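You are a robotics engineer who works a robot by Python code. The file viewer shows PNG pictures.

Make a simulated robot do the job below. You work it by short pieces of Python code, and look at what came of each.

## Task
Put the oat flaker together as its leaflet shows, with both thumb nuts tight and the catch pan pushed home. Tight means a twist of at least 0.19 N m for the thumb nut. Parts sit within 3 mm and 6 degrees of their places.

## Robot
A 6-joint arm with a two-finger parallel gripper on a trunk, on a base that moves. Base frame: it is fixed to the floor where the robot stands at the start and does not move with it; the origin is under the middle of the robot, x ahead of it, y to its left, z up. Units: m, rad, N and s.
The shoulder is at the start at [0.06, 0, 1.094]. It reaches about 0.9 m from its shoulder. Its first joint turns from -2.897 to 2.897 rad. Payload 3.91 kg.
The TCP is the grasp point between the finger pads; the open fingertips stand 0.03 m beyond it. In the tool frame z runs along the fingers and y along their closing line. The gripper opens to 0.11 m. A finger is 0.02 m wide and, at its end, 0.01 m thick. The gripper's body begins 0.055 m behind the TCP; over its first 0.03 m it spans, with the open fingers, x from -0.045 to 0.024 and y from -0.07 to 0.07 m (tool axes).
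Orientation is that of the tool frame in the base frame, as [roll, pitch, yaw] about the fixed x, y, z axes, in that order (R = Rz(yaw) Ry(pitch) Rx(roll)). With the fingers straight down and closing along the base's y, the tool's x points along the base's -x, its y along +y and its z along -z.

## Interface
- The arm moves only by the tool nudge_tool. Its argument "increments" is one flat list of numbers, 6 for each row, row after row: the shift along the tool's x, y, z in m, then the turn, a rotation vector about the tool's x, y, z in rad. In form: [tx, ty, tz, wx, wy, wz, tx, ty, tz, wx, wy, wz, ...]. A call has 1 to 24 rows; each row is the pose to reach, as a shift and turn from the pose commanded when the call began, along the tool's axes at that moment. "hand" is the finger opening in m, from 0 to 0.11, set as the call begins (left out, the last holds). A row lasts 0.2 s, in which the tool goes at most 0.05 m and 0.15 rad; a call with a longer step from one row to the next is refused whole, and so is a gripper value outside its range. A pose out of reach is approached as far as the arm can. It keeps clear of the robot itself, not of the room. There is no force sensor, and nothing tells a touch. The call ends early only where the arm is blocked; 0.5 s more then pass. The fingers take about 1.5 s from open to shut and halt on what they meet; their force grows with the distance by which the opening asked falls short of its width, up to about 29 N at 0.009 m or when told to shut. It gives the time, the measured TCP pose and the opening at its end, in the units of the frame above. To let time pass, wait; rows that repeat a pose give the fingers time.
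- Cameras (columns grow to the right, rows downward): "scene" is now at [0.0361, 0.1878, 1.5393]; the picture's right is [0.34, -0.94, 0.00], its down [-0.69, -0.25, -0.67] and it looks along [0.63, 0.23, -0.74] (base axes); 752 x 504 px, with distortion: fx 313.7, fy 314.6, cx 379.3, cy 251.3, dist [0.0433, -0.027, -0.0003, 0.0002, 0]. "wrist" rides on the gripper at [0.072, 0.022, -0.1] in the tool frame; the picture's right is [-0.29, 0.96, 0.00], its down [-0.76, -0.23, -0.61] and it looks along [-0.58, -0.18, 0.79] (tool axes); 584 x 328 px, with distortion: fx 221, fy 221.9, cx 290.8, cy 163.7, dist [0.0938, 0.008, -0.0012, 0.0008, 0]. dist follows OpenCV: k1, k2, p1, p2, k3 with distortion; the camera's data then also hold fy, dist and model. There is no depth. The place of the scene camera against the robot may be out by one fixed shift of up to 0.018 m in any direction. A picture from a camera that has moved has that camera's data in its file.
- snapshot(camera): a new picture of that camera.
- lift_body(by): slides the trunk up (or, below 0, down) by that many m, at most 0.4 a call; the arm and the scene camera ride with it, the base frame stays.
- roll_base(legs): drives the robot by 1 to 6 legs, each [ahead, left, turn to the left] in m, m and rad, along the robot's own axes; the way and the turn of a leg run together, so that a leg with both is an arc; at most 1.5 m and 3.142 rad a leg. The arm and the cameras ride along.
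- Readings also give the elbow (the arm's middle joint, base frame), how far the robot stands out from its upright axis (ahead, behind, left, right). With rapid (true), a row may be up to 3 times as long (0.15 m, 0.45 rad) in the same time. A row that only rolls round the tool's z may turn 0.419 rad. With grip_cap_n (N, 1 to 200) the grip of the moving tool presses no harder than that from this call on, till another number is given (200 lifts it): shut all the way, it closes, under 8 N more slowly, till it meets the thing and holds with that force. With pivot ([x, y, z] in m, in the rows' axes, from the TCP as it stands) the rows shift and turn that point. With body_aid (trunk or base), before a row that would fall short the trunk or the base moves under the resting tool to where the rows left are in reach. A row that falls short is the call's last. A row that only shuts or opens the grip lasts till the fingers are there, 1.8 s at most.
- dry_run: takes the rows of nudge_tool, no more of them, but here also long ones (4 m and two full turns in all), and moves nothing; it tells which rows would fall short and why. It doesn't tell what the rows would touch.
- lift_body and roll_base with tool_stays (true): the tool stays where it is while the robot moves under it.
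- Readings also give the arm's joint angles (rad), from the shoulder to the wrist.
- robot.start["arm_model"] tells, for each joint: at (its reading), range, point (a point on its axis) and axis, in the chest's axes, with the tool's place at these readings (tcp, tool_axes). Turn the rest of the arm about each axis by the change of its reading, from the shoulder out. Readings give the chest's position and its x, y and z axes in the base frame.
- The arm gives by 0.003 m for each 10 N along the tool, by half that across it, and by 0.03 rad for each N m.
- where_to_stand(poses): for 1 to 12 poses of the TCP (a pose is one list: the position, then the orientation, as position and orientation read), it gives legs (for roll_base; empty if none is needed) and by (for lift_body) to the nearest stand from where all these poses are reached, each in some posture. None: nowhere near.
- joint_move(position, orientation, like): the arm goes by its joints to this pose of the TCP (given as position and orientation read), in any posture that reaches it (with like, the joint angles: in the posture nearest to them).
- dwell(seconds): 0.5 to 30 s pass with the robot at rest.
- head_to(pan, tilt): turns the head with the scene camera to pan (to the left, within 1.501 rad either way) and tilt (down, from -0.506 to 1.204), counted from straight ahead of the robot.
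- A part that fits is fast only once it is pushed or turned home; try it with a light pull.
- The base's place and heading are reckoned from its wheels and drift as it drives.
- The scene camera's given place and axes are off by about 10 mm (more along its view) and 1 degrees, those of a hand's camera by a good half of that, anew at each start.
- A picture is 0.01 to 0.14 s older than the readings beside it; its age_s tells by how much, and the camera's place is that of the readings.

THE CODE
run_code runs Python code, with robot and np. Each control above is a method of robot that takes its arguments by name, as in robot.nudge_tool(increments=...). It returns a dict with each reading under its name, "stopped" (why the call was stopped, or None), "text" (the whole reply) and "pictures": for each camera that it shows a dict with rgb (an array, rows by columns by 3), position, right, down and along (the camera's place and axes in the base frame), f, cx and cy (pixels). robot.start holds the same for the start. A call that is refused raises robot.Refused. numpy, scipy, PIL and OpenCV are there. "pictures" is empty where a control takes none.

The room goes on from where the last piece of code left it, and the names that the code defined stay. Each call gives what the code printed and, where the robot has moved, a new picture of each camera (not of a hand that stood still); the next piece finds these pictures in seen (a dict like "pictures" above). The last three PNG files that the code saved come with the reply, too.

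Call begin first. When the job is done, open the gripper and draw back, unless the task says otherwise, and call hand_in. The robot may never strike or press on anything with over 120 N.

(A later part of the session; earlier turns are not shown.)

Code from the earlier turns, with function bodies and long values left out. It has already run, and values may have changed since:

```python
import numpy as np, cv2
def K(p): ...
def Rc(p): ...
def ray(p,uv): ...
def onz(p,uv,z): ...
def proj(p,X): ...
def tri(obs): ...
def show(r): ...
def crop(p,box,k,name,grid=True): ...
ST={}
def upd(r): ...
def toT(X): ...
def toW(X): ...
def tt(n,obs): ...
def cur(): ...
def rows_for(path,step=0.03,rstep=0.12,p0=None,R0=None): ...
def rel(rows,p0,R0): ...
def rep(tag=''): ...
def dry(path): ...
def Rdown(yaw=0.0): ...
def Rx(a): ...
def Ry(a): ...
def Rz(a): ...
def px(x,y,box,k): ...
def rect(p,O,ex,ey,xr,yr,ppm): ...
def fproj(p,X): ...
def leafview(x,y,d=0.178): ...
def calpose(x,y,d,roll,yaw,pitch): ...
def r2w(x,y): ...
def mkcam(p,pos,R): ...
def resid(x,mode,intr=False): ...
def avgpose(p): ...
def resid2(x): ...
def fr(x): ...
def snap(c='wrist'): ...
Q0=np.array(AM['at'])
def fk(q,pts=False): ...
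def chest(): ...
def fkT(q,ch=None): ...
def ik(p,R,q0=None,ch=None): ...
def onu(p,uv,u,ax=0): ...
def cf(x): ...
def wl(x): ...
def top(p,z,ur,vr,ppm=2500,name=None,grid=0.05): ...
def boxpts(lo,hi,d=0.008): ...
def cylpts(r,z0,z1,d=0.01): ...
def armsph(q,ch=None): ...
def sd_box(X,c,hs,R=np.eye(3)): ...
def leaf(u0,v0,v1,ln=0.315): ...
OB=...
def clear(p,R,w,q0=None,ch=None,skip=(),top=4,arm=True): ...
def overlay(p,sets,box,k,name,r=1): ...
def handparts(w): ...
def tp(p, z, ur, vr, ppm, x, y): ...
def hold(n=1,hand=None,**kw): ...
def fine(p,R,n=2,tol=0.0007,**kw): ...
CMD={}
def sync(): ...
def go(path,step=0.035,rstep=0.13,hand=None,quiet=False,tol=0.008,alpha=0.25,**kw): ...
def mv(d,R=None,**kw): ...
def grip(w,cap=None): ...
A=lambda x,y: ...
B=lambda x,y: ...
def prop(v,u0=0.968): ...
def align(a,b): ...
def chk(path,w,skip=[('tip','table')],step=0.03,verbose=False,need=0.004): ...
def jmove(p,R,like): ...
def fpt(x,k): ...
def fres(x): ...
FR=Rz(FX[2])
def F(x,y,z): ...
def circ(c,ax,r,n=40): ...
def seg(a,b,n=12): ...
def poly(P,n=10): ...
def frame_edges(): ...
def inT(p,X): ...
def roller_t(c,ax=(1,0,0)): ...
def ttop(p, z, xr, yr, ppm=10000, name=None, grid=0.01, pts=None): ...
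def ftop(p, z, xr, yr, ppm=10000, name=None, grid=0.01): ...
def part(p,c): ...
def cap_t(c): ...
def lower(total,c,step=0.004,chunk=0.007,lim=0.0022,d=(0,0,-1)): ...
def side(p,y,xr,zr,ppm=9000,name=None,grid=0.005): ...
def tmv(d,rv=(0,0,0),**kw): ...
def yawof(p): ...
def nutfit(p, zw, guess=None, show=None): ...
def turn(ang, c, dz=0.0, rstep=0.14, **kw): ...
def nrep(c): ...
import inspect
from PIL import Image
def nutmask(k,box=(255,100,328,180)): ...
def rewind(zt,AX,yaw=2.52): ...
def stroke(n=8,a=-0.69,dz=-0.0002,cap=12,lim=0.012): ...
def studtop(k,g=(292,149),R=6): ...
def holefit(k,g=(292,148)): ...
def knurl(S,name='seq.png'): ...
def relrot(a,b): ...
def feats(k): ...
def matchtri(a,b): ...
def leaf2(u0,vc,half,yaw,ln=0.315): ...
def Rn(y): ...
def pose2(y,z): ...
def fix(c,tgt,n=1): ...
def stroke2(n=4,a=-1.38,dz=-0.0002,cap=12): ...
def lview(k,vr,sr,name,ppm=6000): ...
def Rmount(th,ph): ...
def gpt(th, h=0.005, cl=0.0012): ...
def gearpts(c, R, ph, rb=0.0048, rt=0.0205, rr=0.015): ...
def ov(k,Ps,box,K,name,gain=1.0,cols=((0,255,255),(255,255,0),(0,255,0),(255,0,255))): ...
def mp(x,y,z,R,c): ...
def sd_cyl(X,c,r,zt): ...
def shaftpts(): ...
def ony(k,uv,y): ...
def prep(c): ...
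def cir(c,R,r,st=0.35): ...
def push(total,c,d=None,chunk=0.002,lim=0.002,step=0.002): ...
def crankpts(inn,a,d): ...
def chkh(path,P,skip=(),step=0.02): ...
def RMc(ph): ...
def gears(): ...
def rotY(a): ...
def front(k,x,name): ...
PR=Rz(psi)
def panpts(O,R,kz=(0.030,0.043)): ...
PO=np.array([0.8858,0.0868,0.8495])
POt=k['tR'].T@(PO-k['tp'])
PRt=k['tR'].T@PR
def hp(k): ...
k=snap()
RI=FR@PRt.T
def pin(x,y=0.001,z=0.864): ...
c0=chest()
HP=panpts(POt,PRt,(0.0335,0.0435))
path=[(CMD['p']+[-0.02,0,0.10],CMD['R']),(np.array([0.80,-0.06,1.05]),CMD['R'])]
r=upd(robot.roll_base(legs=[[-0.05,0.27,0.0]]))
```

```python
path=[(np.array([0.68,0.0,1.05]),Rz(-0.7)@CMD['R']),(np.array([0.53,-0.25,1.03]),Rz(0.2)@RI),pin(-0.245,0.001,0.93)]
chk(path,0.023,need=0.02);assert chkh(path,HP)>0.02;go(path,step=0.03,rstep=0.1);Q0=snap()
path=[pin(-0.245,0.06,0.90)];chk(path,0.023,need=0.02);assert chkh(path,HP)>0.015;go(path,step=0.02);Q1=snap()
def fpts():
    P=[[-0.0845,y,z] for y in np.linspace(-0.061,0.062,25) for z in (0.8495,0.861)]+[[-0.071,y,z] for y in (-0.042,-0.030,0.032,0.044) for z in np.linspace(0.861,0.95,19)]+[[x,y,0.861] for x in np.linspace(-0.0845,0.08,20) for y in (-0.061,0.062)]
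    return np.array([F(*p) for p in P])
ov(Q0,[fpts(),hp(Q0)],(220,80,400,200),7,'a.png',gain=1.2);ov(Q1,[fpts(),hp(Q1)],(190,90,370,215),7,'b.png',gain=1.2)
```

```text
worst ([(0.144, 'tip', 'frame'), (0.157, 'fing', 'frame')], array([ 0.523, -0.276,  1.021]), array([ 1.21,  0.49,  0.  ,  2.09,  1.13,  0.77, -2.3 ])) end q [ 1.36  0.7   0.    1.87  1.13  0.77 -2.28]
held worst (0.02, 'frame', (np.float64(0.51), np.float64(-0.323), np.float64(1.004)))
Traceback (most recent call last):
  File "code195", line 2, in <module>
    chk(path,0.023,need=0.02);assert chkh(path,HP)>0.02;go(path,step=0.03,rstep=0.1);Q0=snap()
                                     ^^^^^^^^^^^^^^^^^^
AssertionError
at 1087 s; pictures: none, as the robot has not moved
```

```python
path=[(np.array([0.68,0.0,1.05]),Rz(-0.7)@CMD['R']),(np.array([0.50,-0.25,1.03]),Rz(0.2)@RI),pin(-0.255,0.001,0.93)]
chk(path,0.023,need=0.02);assert chkh(path,HP)>0.025;go(path,step=0.03,rstep=0.1);Q0=snap()
path=[pin(-0.25,0.06,0.90)];chk(path,0.023,need=0.02);assert chkh(path,HP)>0.015;go(path,step=0.02);Q1=snap()
def fpts():
    P=[[-0.0845,y,z] for y in np.linspace(-0.061,0.062,25) for z in (0.8495,0.861)]+[[-0.071,y,z] for y in (-0.042,-0.030,0.032,0.044) for z in np.linspace(0.861,0.95,19)]+[[x,y,0.861] for x in np.linspace(-0.0845,0.08,20) for y in (-0.061,0.062)]
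    return np.array([F(*p) for p in P])
ov(Q0,[fpts(),hp(Q0)],(220,80,400,200),7,'a.png',gain=1.2);ov(Q1,[fpts(),hp(Q1)],(190,90,370,215),7,'b.png',gain=1.2)
```

```text
worst ([(0.148, 'tip', 'rknob'), (0.167, 'fing', 'rknob')], array([ 0.647, -0.045,  1.046]), array([ 0.4 ,  0.38,  0.  ,  2.13,  1.23,  0.64, -2.1 ])) end q [ 1.39  0.7   0.    1.88  1.12  0.78 -2.3 ]
held worst (0.039, 'frame', (np.float64(0.491), np.float64(-0.323), np.float64(1.004)))
e(mm)[ 0.8  0.3 -0.6] er(mrad)[ 3 -4  0] t 1092.8 p [ 0.4859 -0.3773  0.9843] z [ 0.647 -0.002 -0.762] y [0.004 1.    0.001] w 0.0226 q [ 1.38  0.7   0.    1.88  1.13  0.78 -2.3 ] 
Traceback (most recent call last):
  File "code21", line 21, in ik
    f=least_squares(e,np.clip(q0[JI],lo+1e-4,hi-1e-4),bounds=(lo,hi));q=np.zeros(7);q[JI]=f.x
  File "code21", line 19, in e
    q=np.zeros(7);q[JI]=x;pp,RR,_=fkT(q,ch);return np.r_[pp-p,0.3*Rot.from_matrix(RR.T@R).as_rotvec()]
                                  ~~~^^^^^^
  File "code21", line 15, in fkT
    c,Rc_=ch or chest();p,R,P=fk(q,True);return c+Rc_@p,Rc_@R,c+P@Rc_.T
                              ~~^^^^^^^^
  File "code21", line 8, in fk
    Rj=Rot.from_rotvec(JA[j]/np.linalg.norm(JA[j])*(q[j]-Q0[j])).as_matrix()
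                                                         ~~^^^
KeyError: 0
at 1093 s; pictures: scene, wrist
```

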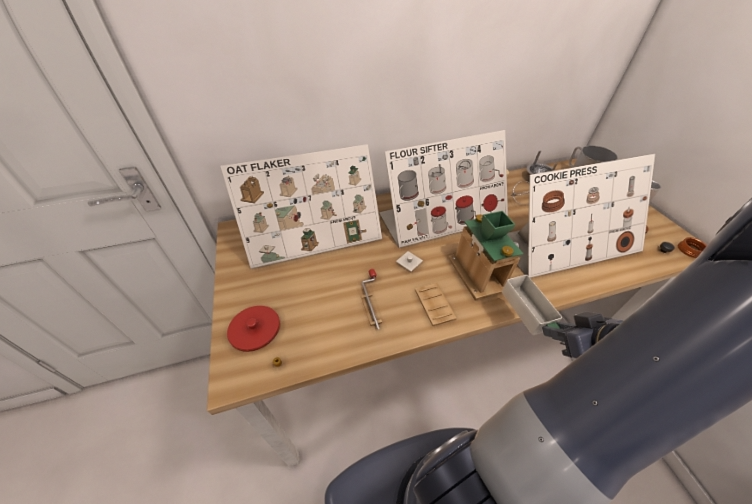

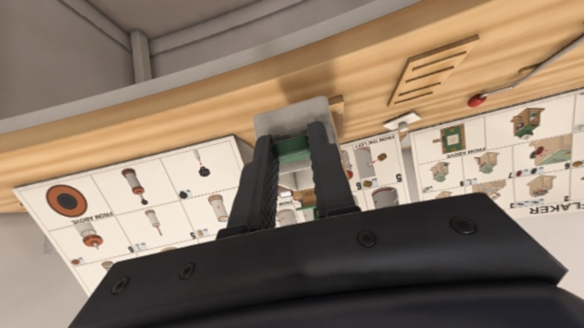

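```python
PV0=Q0;Q0=np.array(robot.start['arm_model']['at'],float);print(fkT(ST['q'],chest())[0],cur()[0])
def fpts(dx=0,dy=0,dz=0):
    P=[[-0.0845,y,z] for y in np.linspace(-0.061,0.062,25) for z in (0.8495,0.861)]+[[-0.071,y,z] for y in (-0.042,-0.030,0.032,0.044) for z in np.linspace(0.861,0.95,19)]+[[x,y,0.861] for x in np.linspace(-0.0845,0.08,20) for y in (-0.061,0.062)]
    return np.array([F(p[0]+dx,p[1]+dy,p[2]+dz) for p in P])
PV=[]
for tgt in (pin(-0.24,0.0,1.02),pin(-0.24,0.11,0.90)):
    path=[tgt];chk(path,0.023,need=0.02);assert chkh(path,HP)>0.015;go(path,step=0.02);PV.append(snap())
for i,k in enumerate(PV):
    uv=fproj(k,F(-0.075,0,0.88))[0].astype(int);print(uv);ov(k,[fpts()],(uv[0]-70,uv[1]-45,uv[0]+70,uv[1]+50),9,'v%d.png'%i,gain=1.2)
```

```text
[ 0.4863 -0.378   0.9849] [ 0.4859 -0.3773  0.9843]
worst ([(0.17, 'tip', 'frame'), (0.177, 'tip', 'studs')], array([ 0.496, -0.378,  1.052]), array([ 1.35,  0.53,  0.  ,  1.85,  0.98,  0.86, -2.05])) end q [ 1.34  0.48  0.    1.83  0.93  0.89 -1.97]
held worst (0.035, 'frame', (np.float64(0.497), np.float64(-0.378), np.float64(1.057)))
e(mm)[ 0.7  0.5 -0.6] er(mrad)[ 4 -4 -1] t 1094.3 p [ 0.5007 -0.3783  1.0743] z [ 0.647 -0.001 -0.762] y [0.005 1.    0.003] w 0.0226 q [ 1.34  0.48  0.    1.83  0.94  0.9  -1.97] 
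worst ([(0.137, 'fing', 'table'), (0.169, 'tip', 'frame')], array([ 0.501, -0.269,  0.955]), array([ 1.25,  0.68,  0.  ,  2.2 ,  1.58,  0.66, -2.74])) end q [ 1.25  0.68  0.    2.2   1.58  0.66 -2.74]
held worst (0.032, 'frame', (np.float64(0.5), np.float64(-0.366), np.float64(1.061)))
e(mm)[ 0.9  1.9 -1. ] er(mrad)[-5 -1  1] t 1096.5 p [ 0.5015 -0.2669  0.9539] z [ 0.645 -0.007 -0.764] y [ 0.003  1.    -0.007] w 0.0226 q [ 1.24  0.68  0.    2.21  1.6   0.65 -2.75] 
[293  69]
[241 158]
at 1096 s; pictures: scene, wrist, v0.png, v1.png
```

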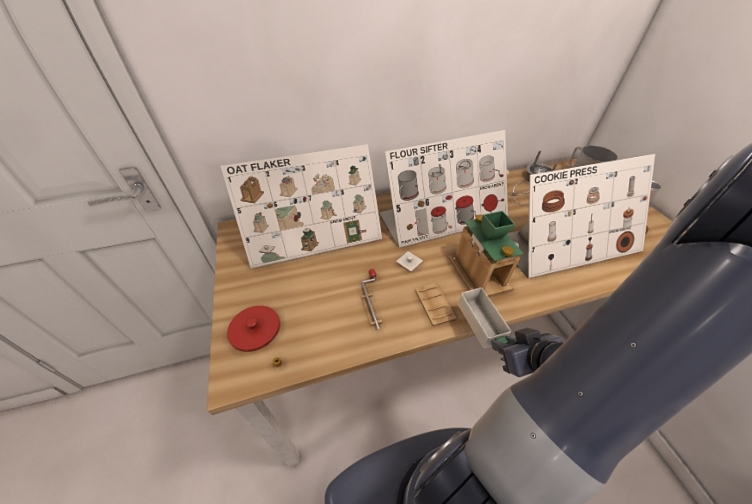

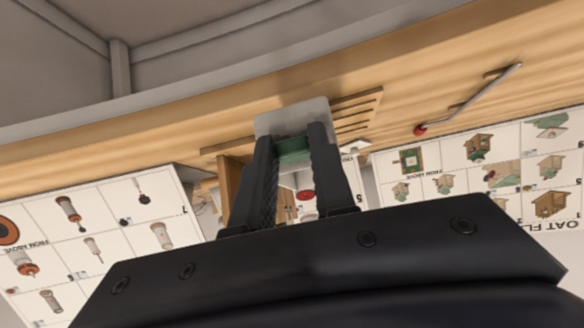

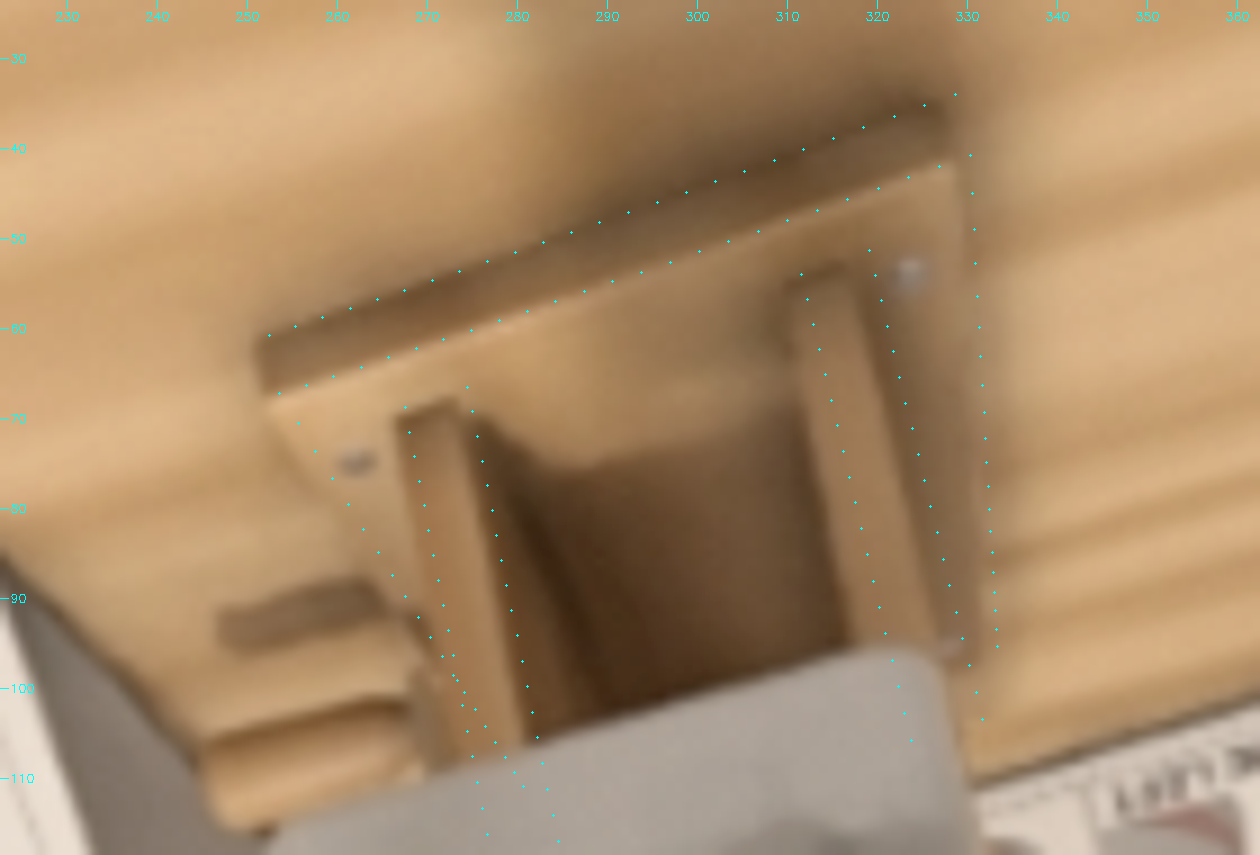

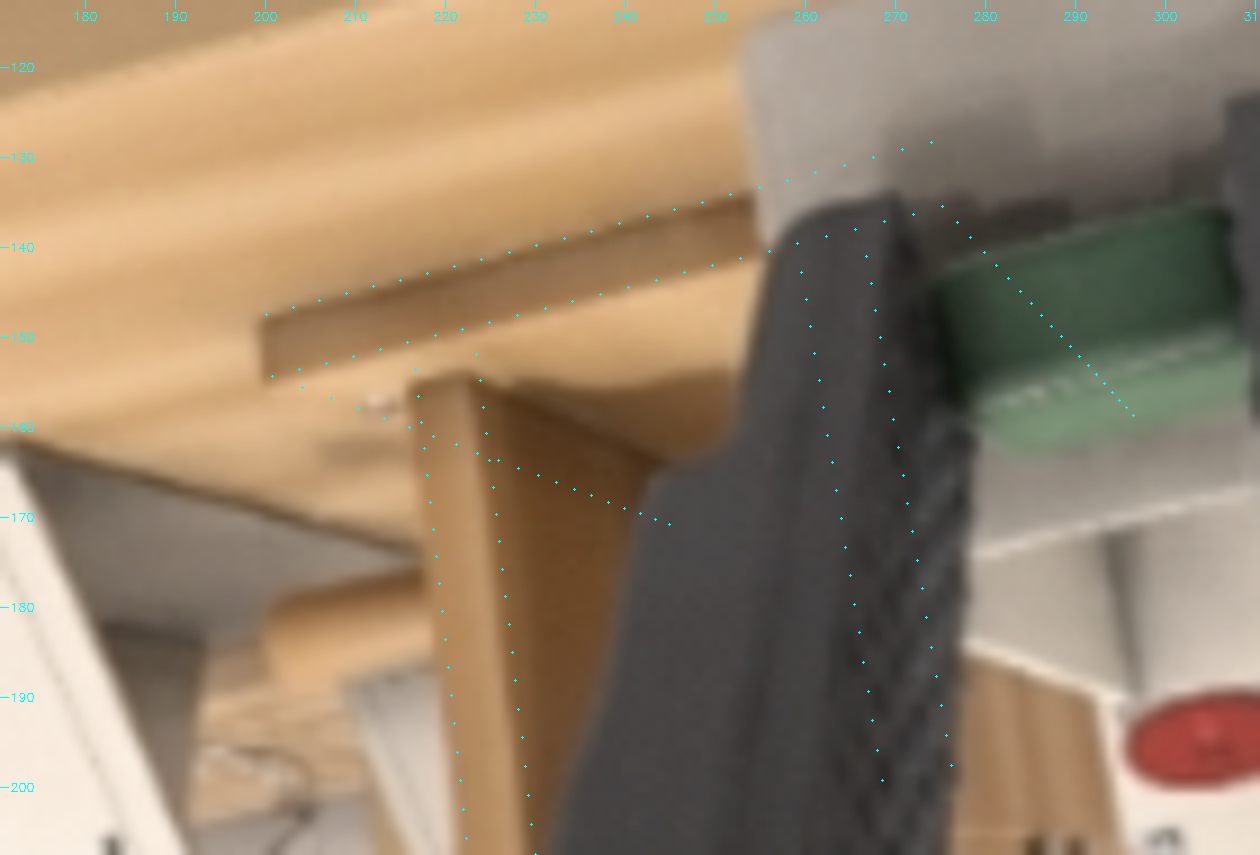

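```python
yI=-0.0012;zI=0.865
path=[pin(-0.24,yI,0.90),pin(-0.225,yI,zI)];chk(path,0.023,need=0.02);go(path,step=0.02,alpha=0)
rear=POt+PRt[:,0]*0.13
d=fix(rear,F(-0.080,yI,zI));mv(d,step=0.006,quiet=True);k=prep(rear);print((part(k,POt)*1000).round(1))
ps=snap('scene');crop(ps,(470,245,560,335),11,'sc.png')
ov(k,[fpts(0.002,-0.0022),hp(k)],(230,90,360,205),9,'a.png',gain=1.2)
```

```text
worst ([(0.101, 'fing', 'table'), (0.148, 'tip', 'frame')], array([ 0.515, -0.38 ,  0.92 ]), array([ 1.31,  0.89,  0.  ,  1.83,  1.33,  0.69, -2.48])) end q [ 1.31  0.89  0.    1.83  1.33  0.69 -2.48]
e(mm)[-0.3 -1.  -0.3] er(mrad)[-5 -1  1] t 1098.5 p [ 0.5147 -0.381   0.9196] z [ 0.645 -0.007 -0.764] y [ 0.003  1.    -0.007] w 0.0226 q [ 1.3   0.89  0.    1.83  1.33  0.69 -2.49] 
part [-79.2  -0.2 865.2] lag [ 0.6  0.3 -0.7] er [-4.8  0.2 -0.3] w 0.0226
[-209.2   -0.2  865.2]
at 1099 s; pictures: scene, wrist, sc.png, a.png
```

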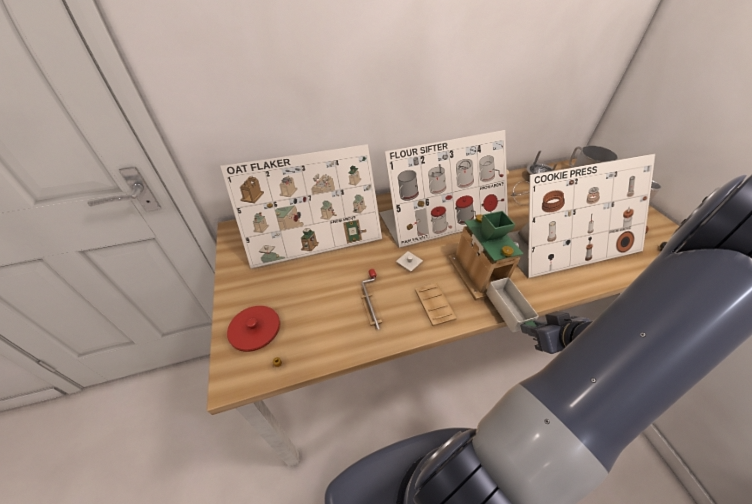

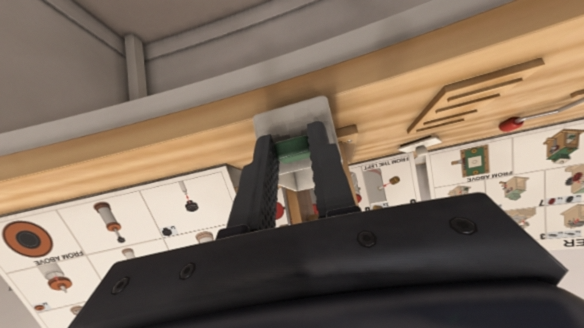

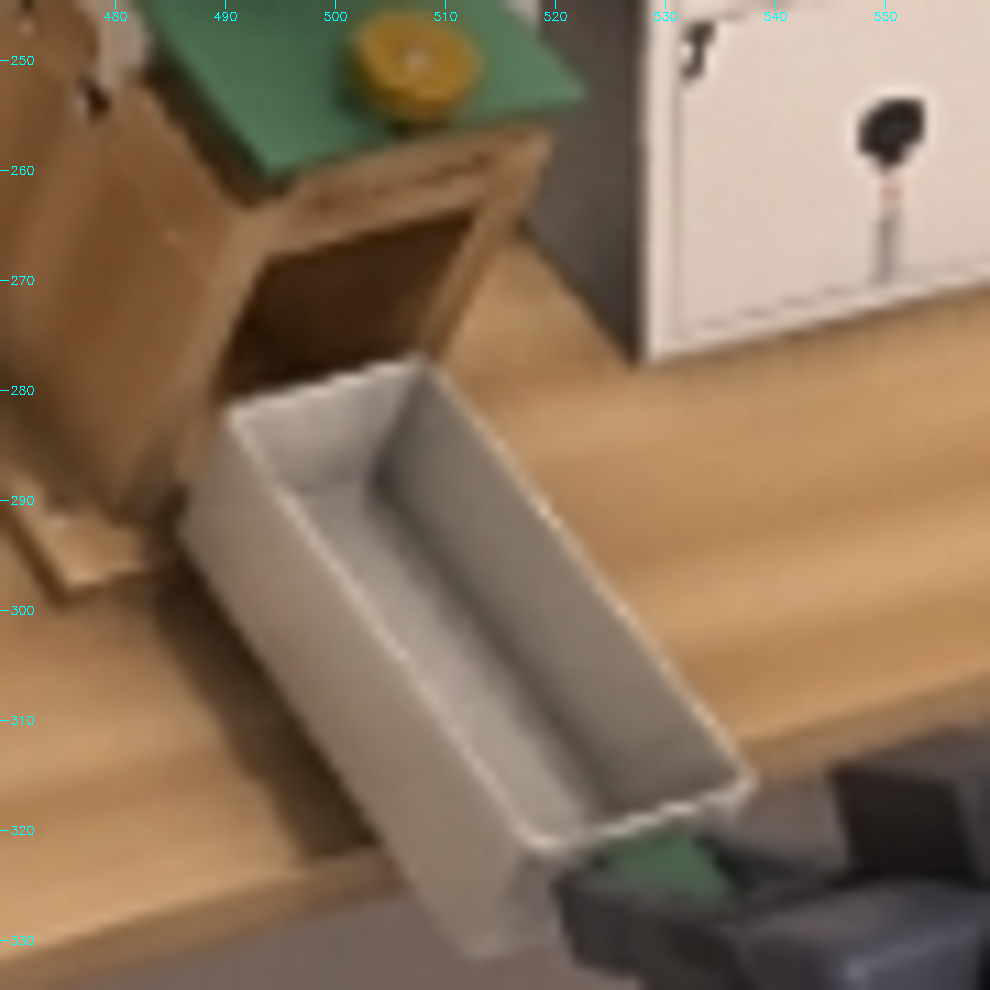

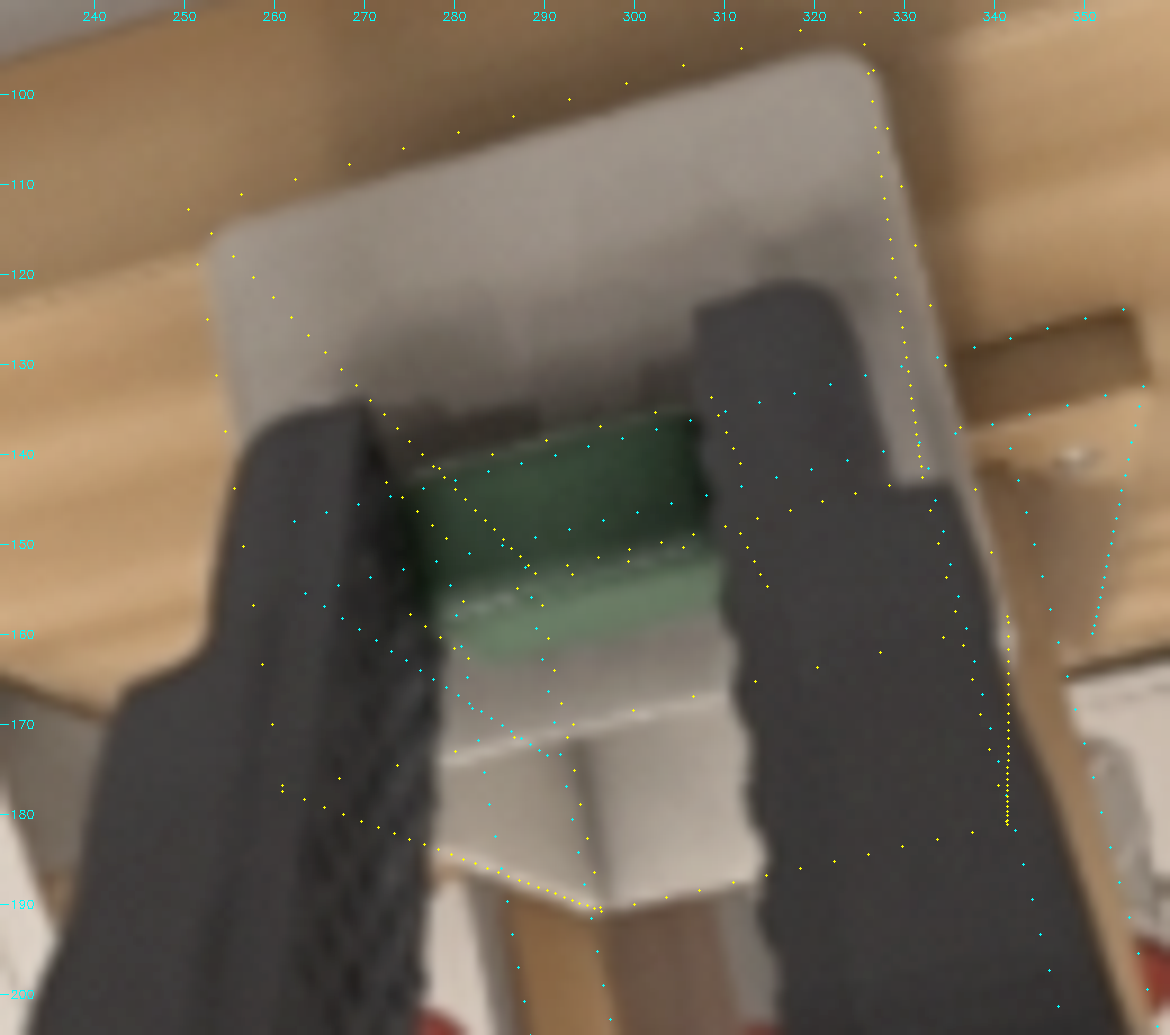

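```python
mv([0,-0.0003,0],quiet=True)
S=push(0.021,rear,d=FR[:,0],chunk=0.0035,lim=0.0025,step=0.002)
ps=snap('scene');crop(ps,(470,245,560,335),9,'sc.png');k=S[-1]
ov(k,[hp(k)],(260,150,360,215),10,'a.png',gain=1.2)
```

```text
part [-75.6  -1.1 864.9] lag [ 0.6 -0.5 -1.2] er [-4.2 -1.4  0.9] w 0.0226
part [-70.9   0.4 865.6] lag [ 1.8  1.2 -0.4] er [-4.3 -0.7 -0.4] w 0.0226
part [-68.7  -0.2 866.3] lag [0.6 0.6 0.3] er [-3.3 -0.5 -1. ] w 0.0226
part [-64.8  -0.4 865.7] lag [ 1.   0.2 -0.1] er [-4.4  0.2  1.2] w 0.0226
part [-61.3  -0.9 865.3] lag [ 1.  -0.2 -0.6] er [-5.2 -0.4  1.1] w 0.0226
part [-57.2  -1.3 865.6] lag [ 1.6 -0.6 -0.3] er [-4.6 -0.2  0.9] w 0.0226
at 1104 s; pictures: scene, wrist, sc.png, a.png
```

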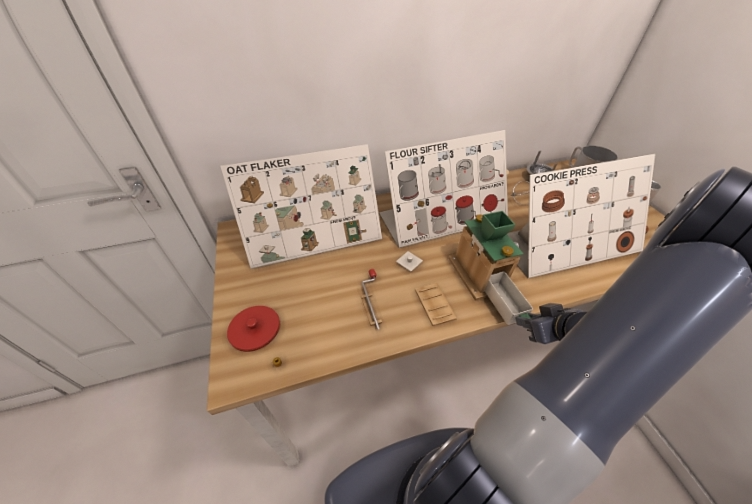

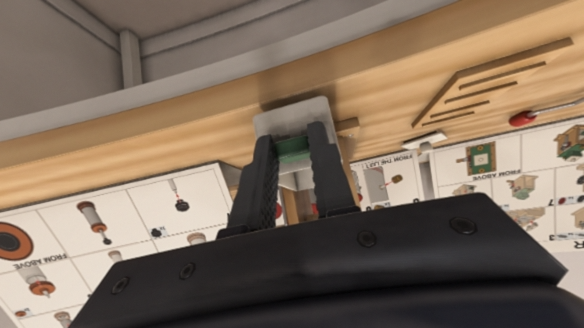

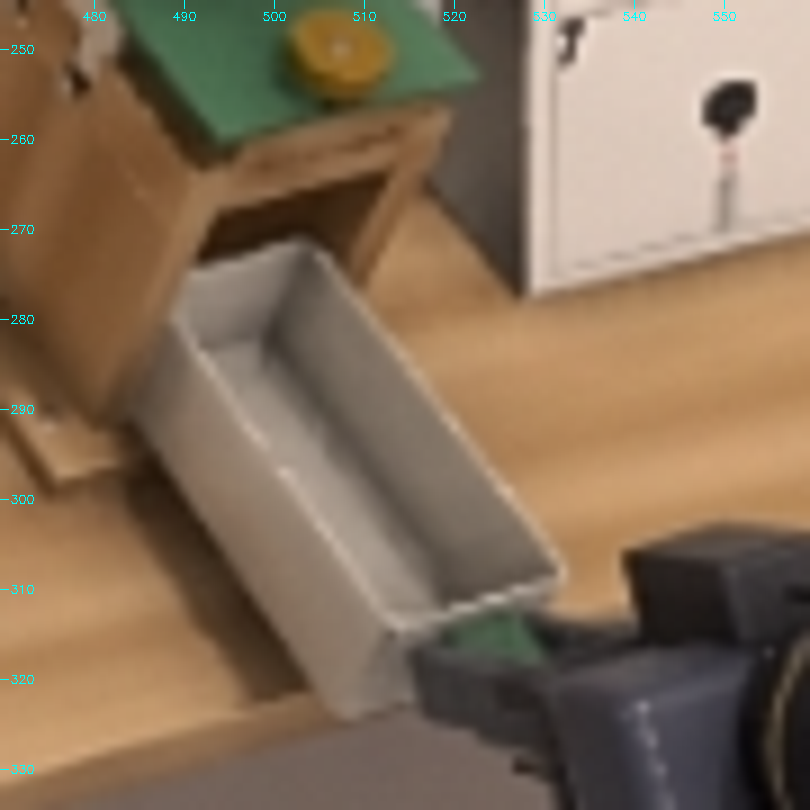

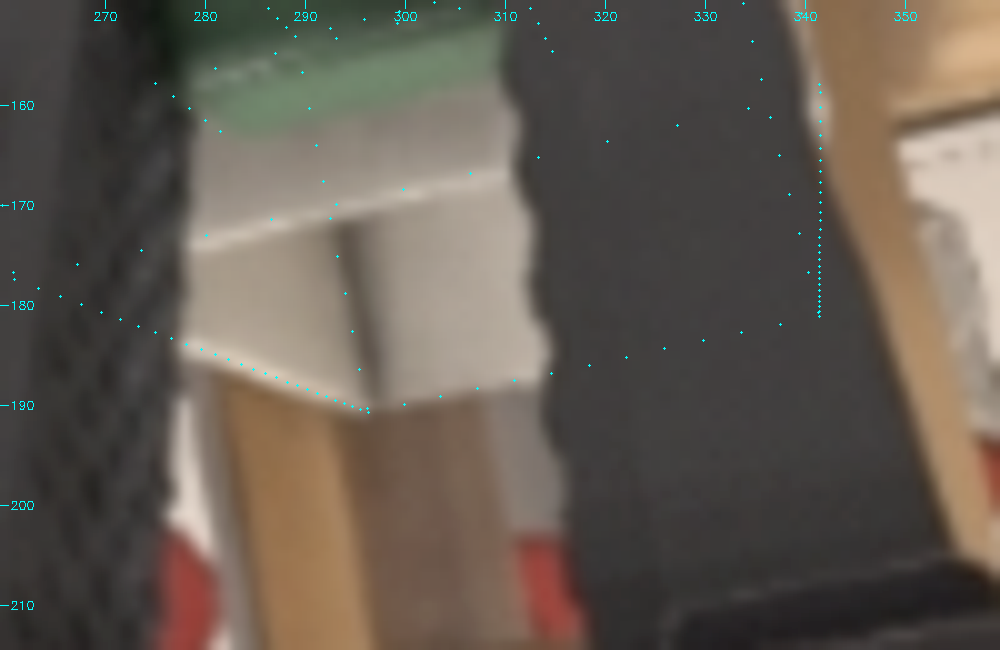

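```python
print(clear(*pin(-0.064,-0.0005,0.861),0.03,top=5))
S=push(0.102,rear,d=FR[:,0],chunk=0.0102,lim=0.0035,step=0.006)
print('lower');S=push(0.008,rear,d=(0,0,-1),chunk=0.0013,lim=0.0016)
k=S[-1];ov(k,[hp(k),fpts(0.002,-0.0015)],(215,75,375,205),7,'a.png',gain=1.2)
```

```text
([(-0.013, 'tip', 'frame'), (0.002, 'fing', 'frame'), (0.01, 'tip', 'studs'), (0.014, 'body', 'frame'), (0.017, 'fing', 'studs')], array([ 0.95,  0.98,  0.  ,  1.59,  1.38,  0.56, -2.17]), np.float64(0.0))
part [-47.2  -0.4 865.6] lag [ 1.3  0.5 -0.5] er [-3.8 -1.3 -1.2] w 0.0226
part [-37.   -1.1 866.2] lag [ 1.4 -0.3  0.1] er [-4.3 -1.  -0. ] w 0.0226
part [-26.8  -0.5 865.5] lag [ 1.4  0.4 -0.3] er [-4.5  0.5 -1.3] w 0.0226
part [-17.6  -1.6 866.1] lag [ 0.3 -0.8  0.1] er [-3.6 -1.  -0.9] w 0.0226
part [ -6.7  -1.6 865.5] lag [ 1.1 -0.9 -0.4] er [-3.7 -0.5  0. ] w 0.0226
part [  1.8  -1.5 864.8] lag [-0.6 -0.7 -1.1] er [-3.9 -0.1  0.1] w 0.0226
part [ 13.3  -0.7 864.7] lag [ 0.7  0.1 -1.3] er [-3.6 -0.8 -0.4] w 0.0226
part [ 22.7  -0.5 865.6] lag [-0.1  0.2 -0.3] er [-4.8 -0.3  0.7] w 0.0226
part [ 33.   -1.4 865.1] lag [-0.  -0.7 -0.8] er [-3.9 -0.6  0.1] w 0.0226
part [ 43.1  -0.  865.3] lag [-0.2  0.7 -0.7] er [-4.4 -0.9 -0.1] w 0.0226
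lower
part [ 44.4  -1.6 864.4] lag [ 1.  -0.7 -0.6] er [-3.3 -2.9 -0.7] w 0.0226
part [ 44.3  -1.6 864.4] lag [ 0.9 -0.8  0.5] er [-3.3 -4.  -0.7] w 0.0226
part [ 43.4  -1.2 863.6] lag [-0.1 -0.7  0.9] er [-1.4 -4.2  0.2] w 0.0226
held up
at 1114 s; pictures: scene, wrist, a.png
```

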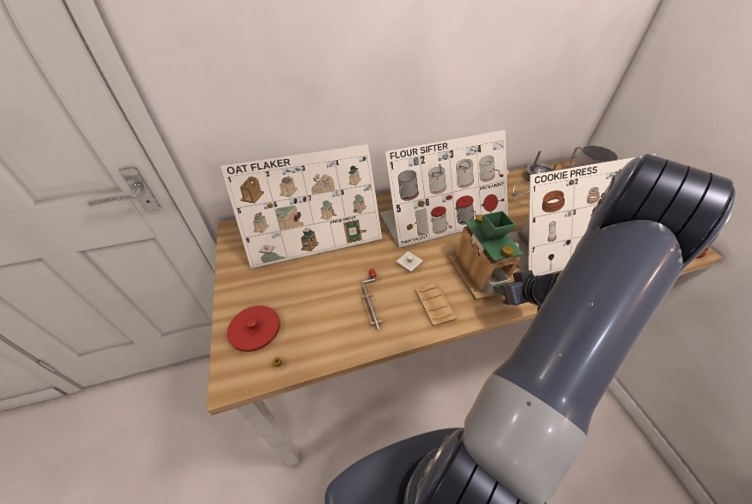

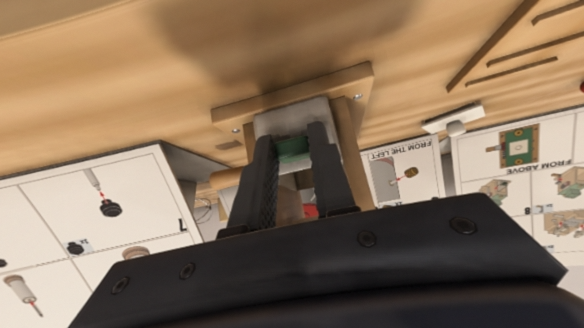

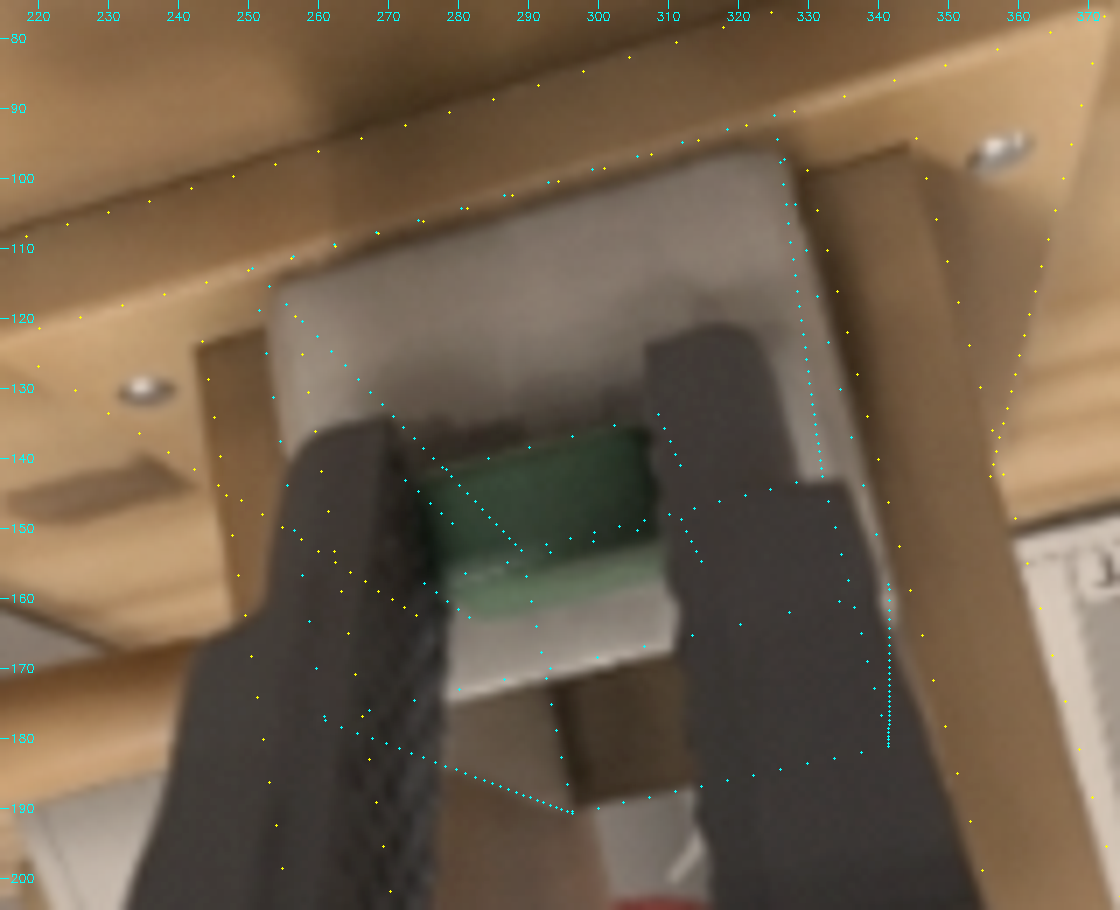

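```python
for i in range(2):
    mv([0,0,-0.0013],quiet=True);k=prep(POt)
a=ov(k,[hp(k)],(235,80,355,200),6,None,gain=1.2)
grip(0.032);k=prep(POt);b=ov(k,[hp(k)],(235,80,355,200),6,None,gain=1.2)
Image.fromarray(np.hstack([a,b])).save('a.png')
```

```text
part [-86.   -1.6 863.6] lag [ 0.4 -0.9  2.7] er [-2.4 -7.3 -1. ] w 0.0226
part [-86.5  -1.8 863.9] lag [-0.3 -1.1  4.2] er [ -3.2 -10.6  -2.3] w 0.0226
grip 0.0319 None
part [-85.3  -0.6 859.4] lag [ 1.3 -0.2 -0.1] er [ 1.5 -2.7  0.3] w 0.0319
at 1116 s; pictures: scene, wrist, a.png
```

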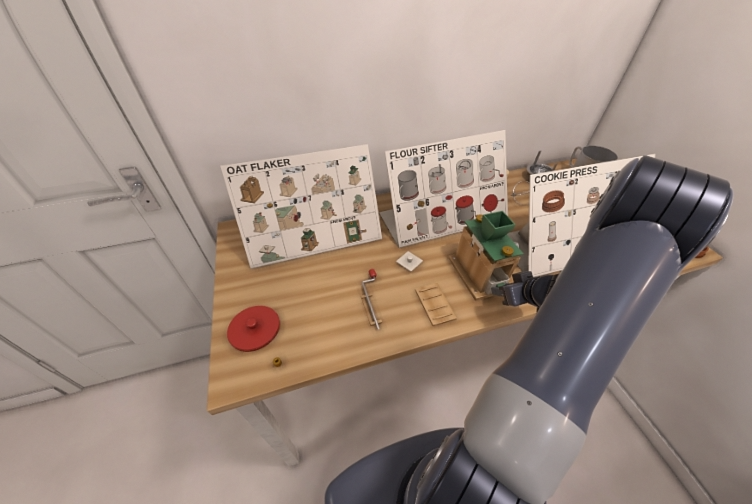

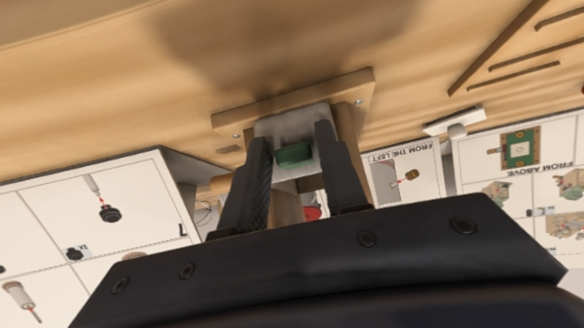

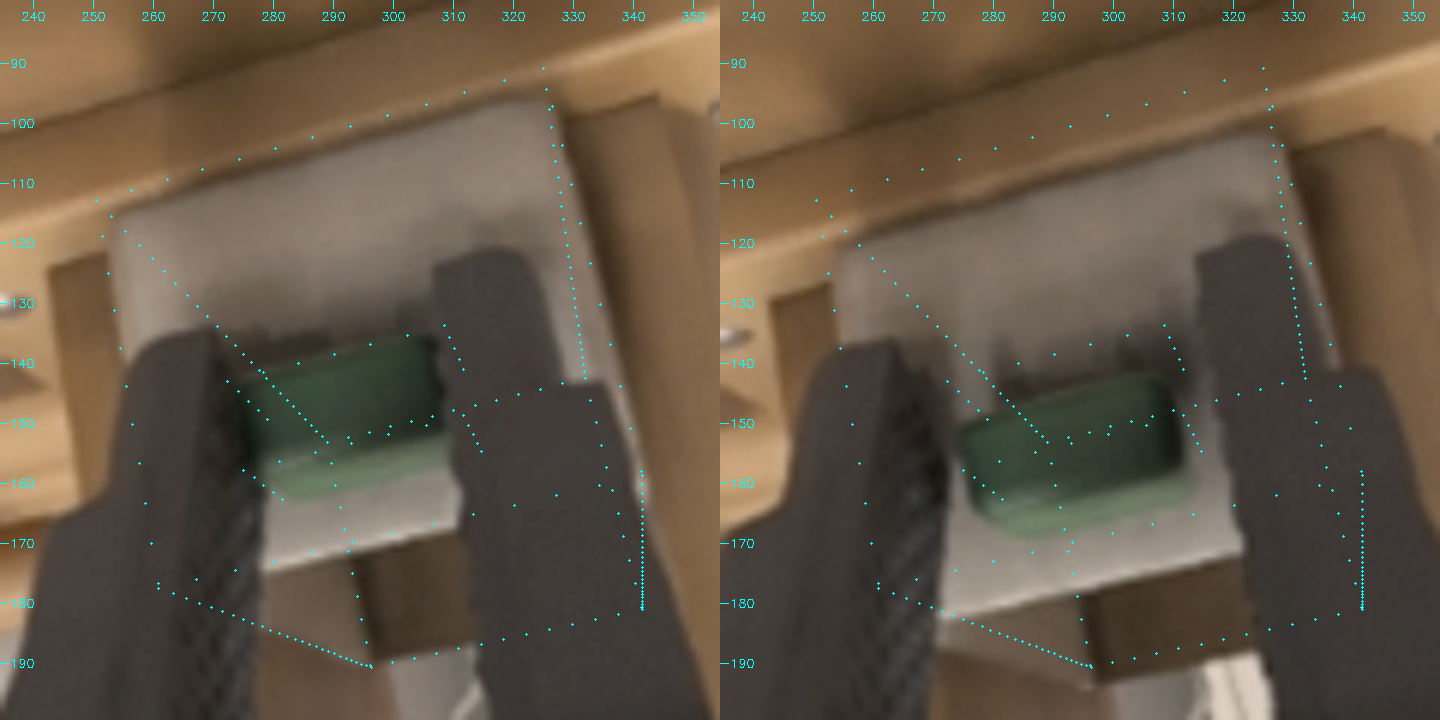

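```python
d=fix(POt,F(-0.0862,-0.001,0.864));mv(d,quiet=True,step=0.003);grip(0.0,cap=200);k=prep(POt)
S=push(0.026,POt,d=FR[:,0],chunk=0.002,lim=0.0035);k=S[-1]
ov(k,[hp(k),fpts(0.002,-0.0015)],(215,65,385,205),7,'a.png',gain=1.2)
```

```text
grip 0.0227 None
part [-87.   -1.4 863.2] lag [ 0.6 -0.6 -0.9] er [ 1.5 -1.6 -0.3] w 0.0227
part [-85.3  -1.4 863.2] lag [ 0.4 -0.6 -0.8] er [ 0.7 -0.3 -0. ] w 0.0227
part [-82.3  -1.6 863.2] lag [ 1.2 -0.8 -0.9] er [ 2.  -2.8 -0.6] w 0.0227
part [-81.4  -1.4 863.9] lag [ 0.3 -0.6 -0.1] er [ 1.7 -0.2 -0.3] w 0.0227
part [-79.1  -1.2 862.8] lag [ 0.4 -0.4 -1.3] er [ 1.3 -3.6  0.6] w 0.0227
part [-78.3  -0.3 864.4] lag [-0.7  0.5  0.4] er [ 1.5 -1.3 -0.3] w 0.0227
part [-74.8  -1.4 863.2] lag [ 0.7 -0.5 -0.9] er [ 0.8 -2.7 -0.3] w 0.0227
part [-73.8  -1.1 862.8] lag [-0.2 -0.3 -1.3] er [ 0.2 -2.4 -0.9] w 0.0227
part [-70.7  -0.9 863.1] lag [ 0.8 -0.2 -1. ] er [ 2.  -2.6 -0.2] w 0.0227
part [-70.2  -0.5 863.1] lag [-0.6  0.3 -0.9] er [ 1.6 -2.1 -1. ] w 0.0227
part [-67.4  -1.6 863.8] lag [ 0.1 -0.7 -0.3] er [ 0.2 -3.9 -0.9] w 0.0227
part [-65.3  -1.9 864.2] lag [ 0.2 -1.1  0.1] er [ 1.6 -3.  -0.7] w 0.0227
part [-64.8  -2.  864.2] lag [-1.3 -1.1  0.1] er [ 0.8 -2.1 -1.3] w 0.0227
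part [-65.7  -0.8 864. ] lag [-4.2  0.1 -0. ] er [ 0.6 -1.8  0.3] w 0.0227
held up
at 1124 s; pictures: scene, wrist, a.png
```

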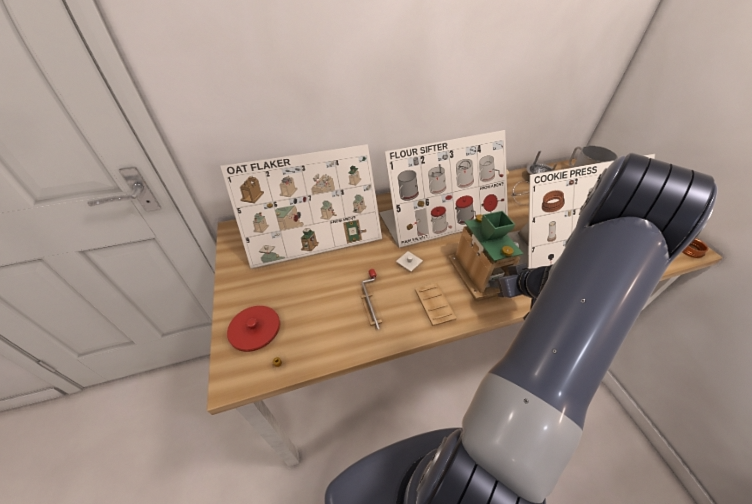

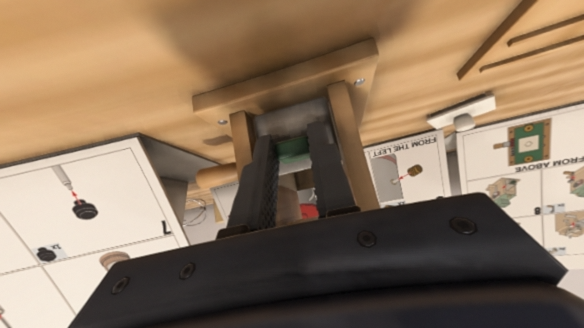

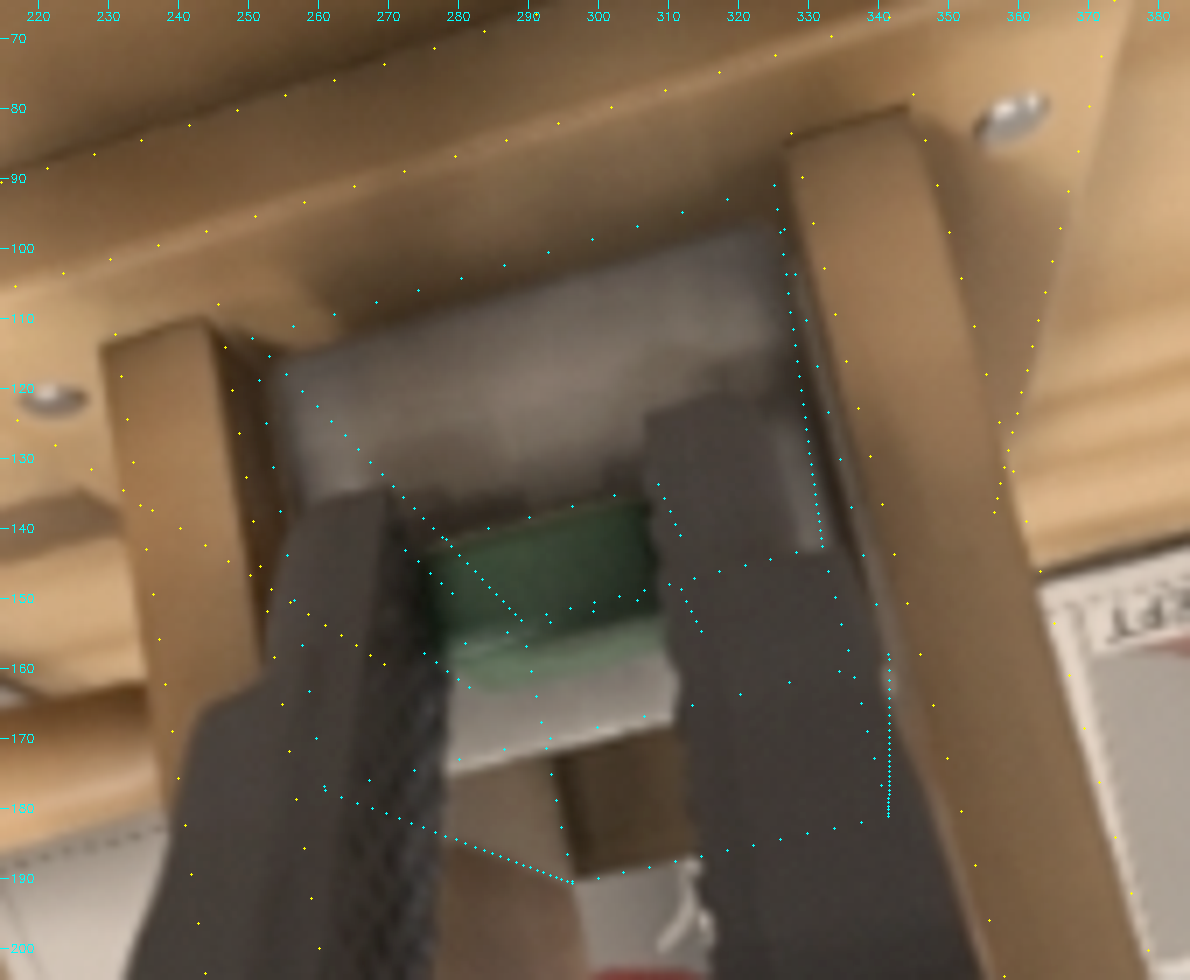

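```python
for dx in (0.0015,-0.0045,-0.0015,-0.0012,-0.001,0.004,0.002,0.0015):
    mv(FR[:,0]*dx,quiet=True,step=0.002);k=prep(POt)
```

```text
part [-65.9  -0.8 864.1] lag [-5.7  0.   0.1] er [1.2 0.2 0.9] w 0.0227
part [-65.9  -0.8 863.9] lag [-1.2 -0.1 -0.1] er [ 0.8 -1.   1.6] w 0.0227
part [-66.3  -1.  864. ] lag [-0.2 -0.2 -0.1] er [ 0.6 -0.7  1.1] w 0.0227
part [-65.9  -1.5 863.3] lag [ 1.3 -0.8 -0.9] er [ 1.4 -3.1  1.7] w 0.0227
part [-66.6  -1.4 863.1] lag [ 1.6 -0.6 -1. ] er [ 1.4 -2.8 -0. ] w 0.0227
part [-64.8  -1.9 863.6] lag [-0.4 -1.1 -0.5] er [ 0.5 -0.6  0.3] w 0.0227
part [-64.8  -1.9 863.5] lag [-2.4 -1.1 -0.5] er [ 1.3 -0.5  1. ] w 0.0227
part [-64.8  -1.9 863.6] lag [-3.9 -1.1 -0.5] er [ 1.3 -0.4  1. ] w 0.0227
at 1128 s; pictures: scene, wrist
```

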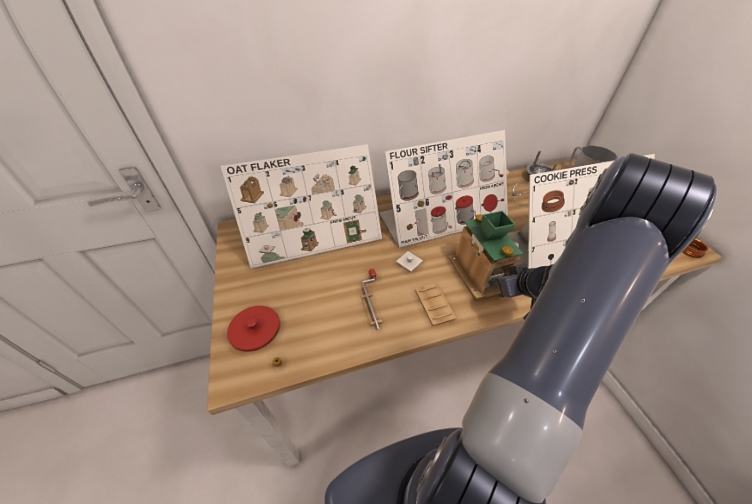

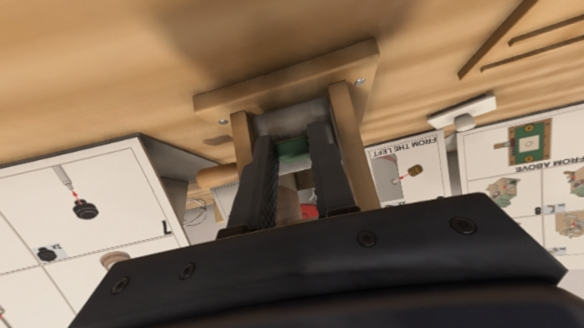

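```python
mv(FR[:,0]*-0.0028,quiet=True,step=0.002);prep(POt);grip(0.030);prep(POt)
mv(FR[:,0]*-0.03,step=0.006,quiet=True);mv(FR[:,0]*-0.03+[0,0,0.03],step=0.015,hand=0.09,quiet=True);k=snap();Z1=k
PH=F(-0.0652,-0.001,0.8635)
ov(k,[panpts(PH,FR,(0.0335,0.0435)),fpts(0.002,-0.0015)],(220,70,380,200),8,'a.png',gain=1.3)
```

```text
part [-64.8  -1.9 863.5] lag [-1.1 -1.1 -0.5] er [ 1.3 -0.4  0.9] w 0.0227
grip 0.0301 None
part [-63.4  -1.4 862.8] lag [ 0.2 -0.7 -1.2] er [ 2.4 -0.5 -0.2] w 0.0301
at 1132 s; pictures: scene, wrist, a.png
```

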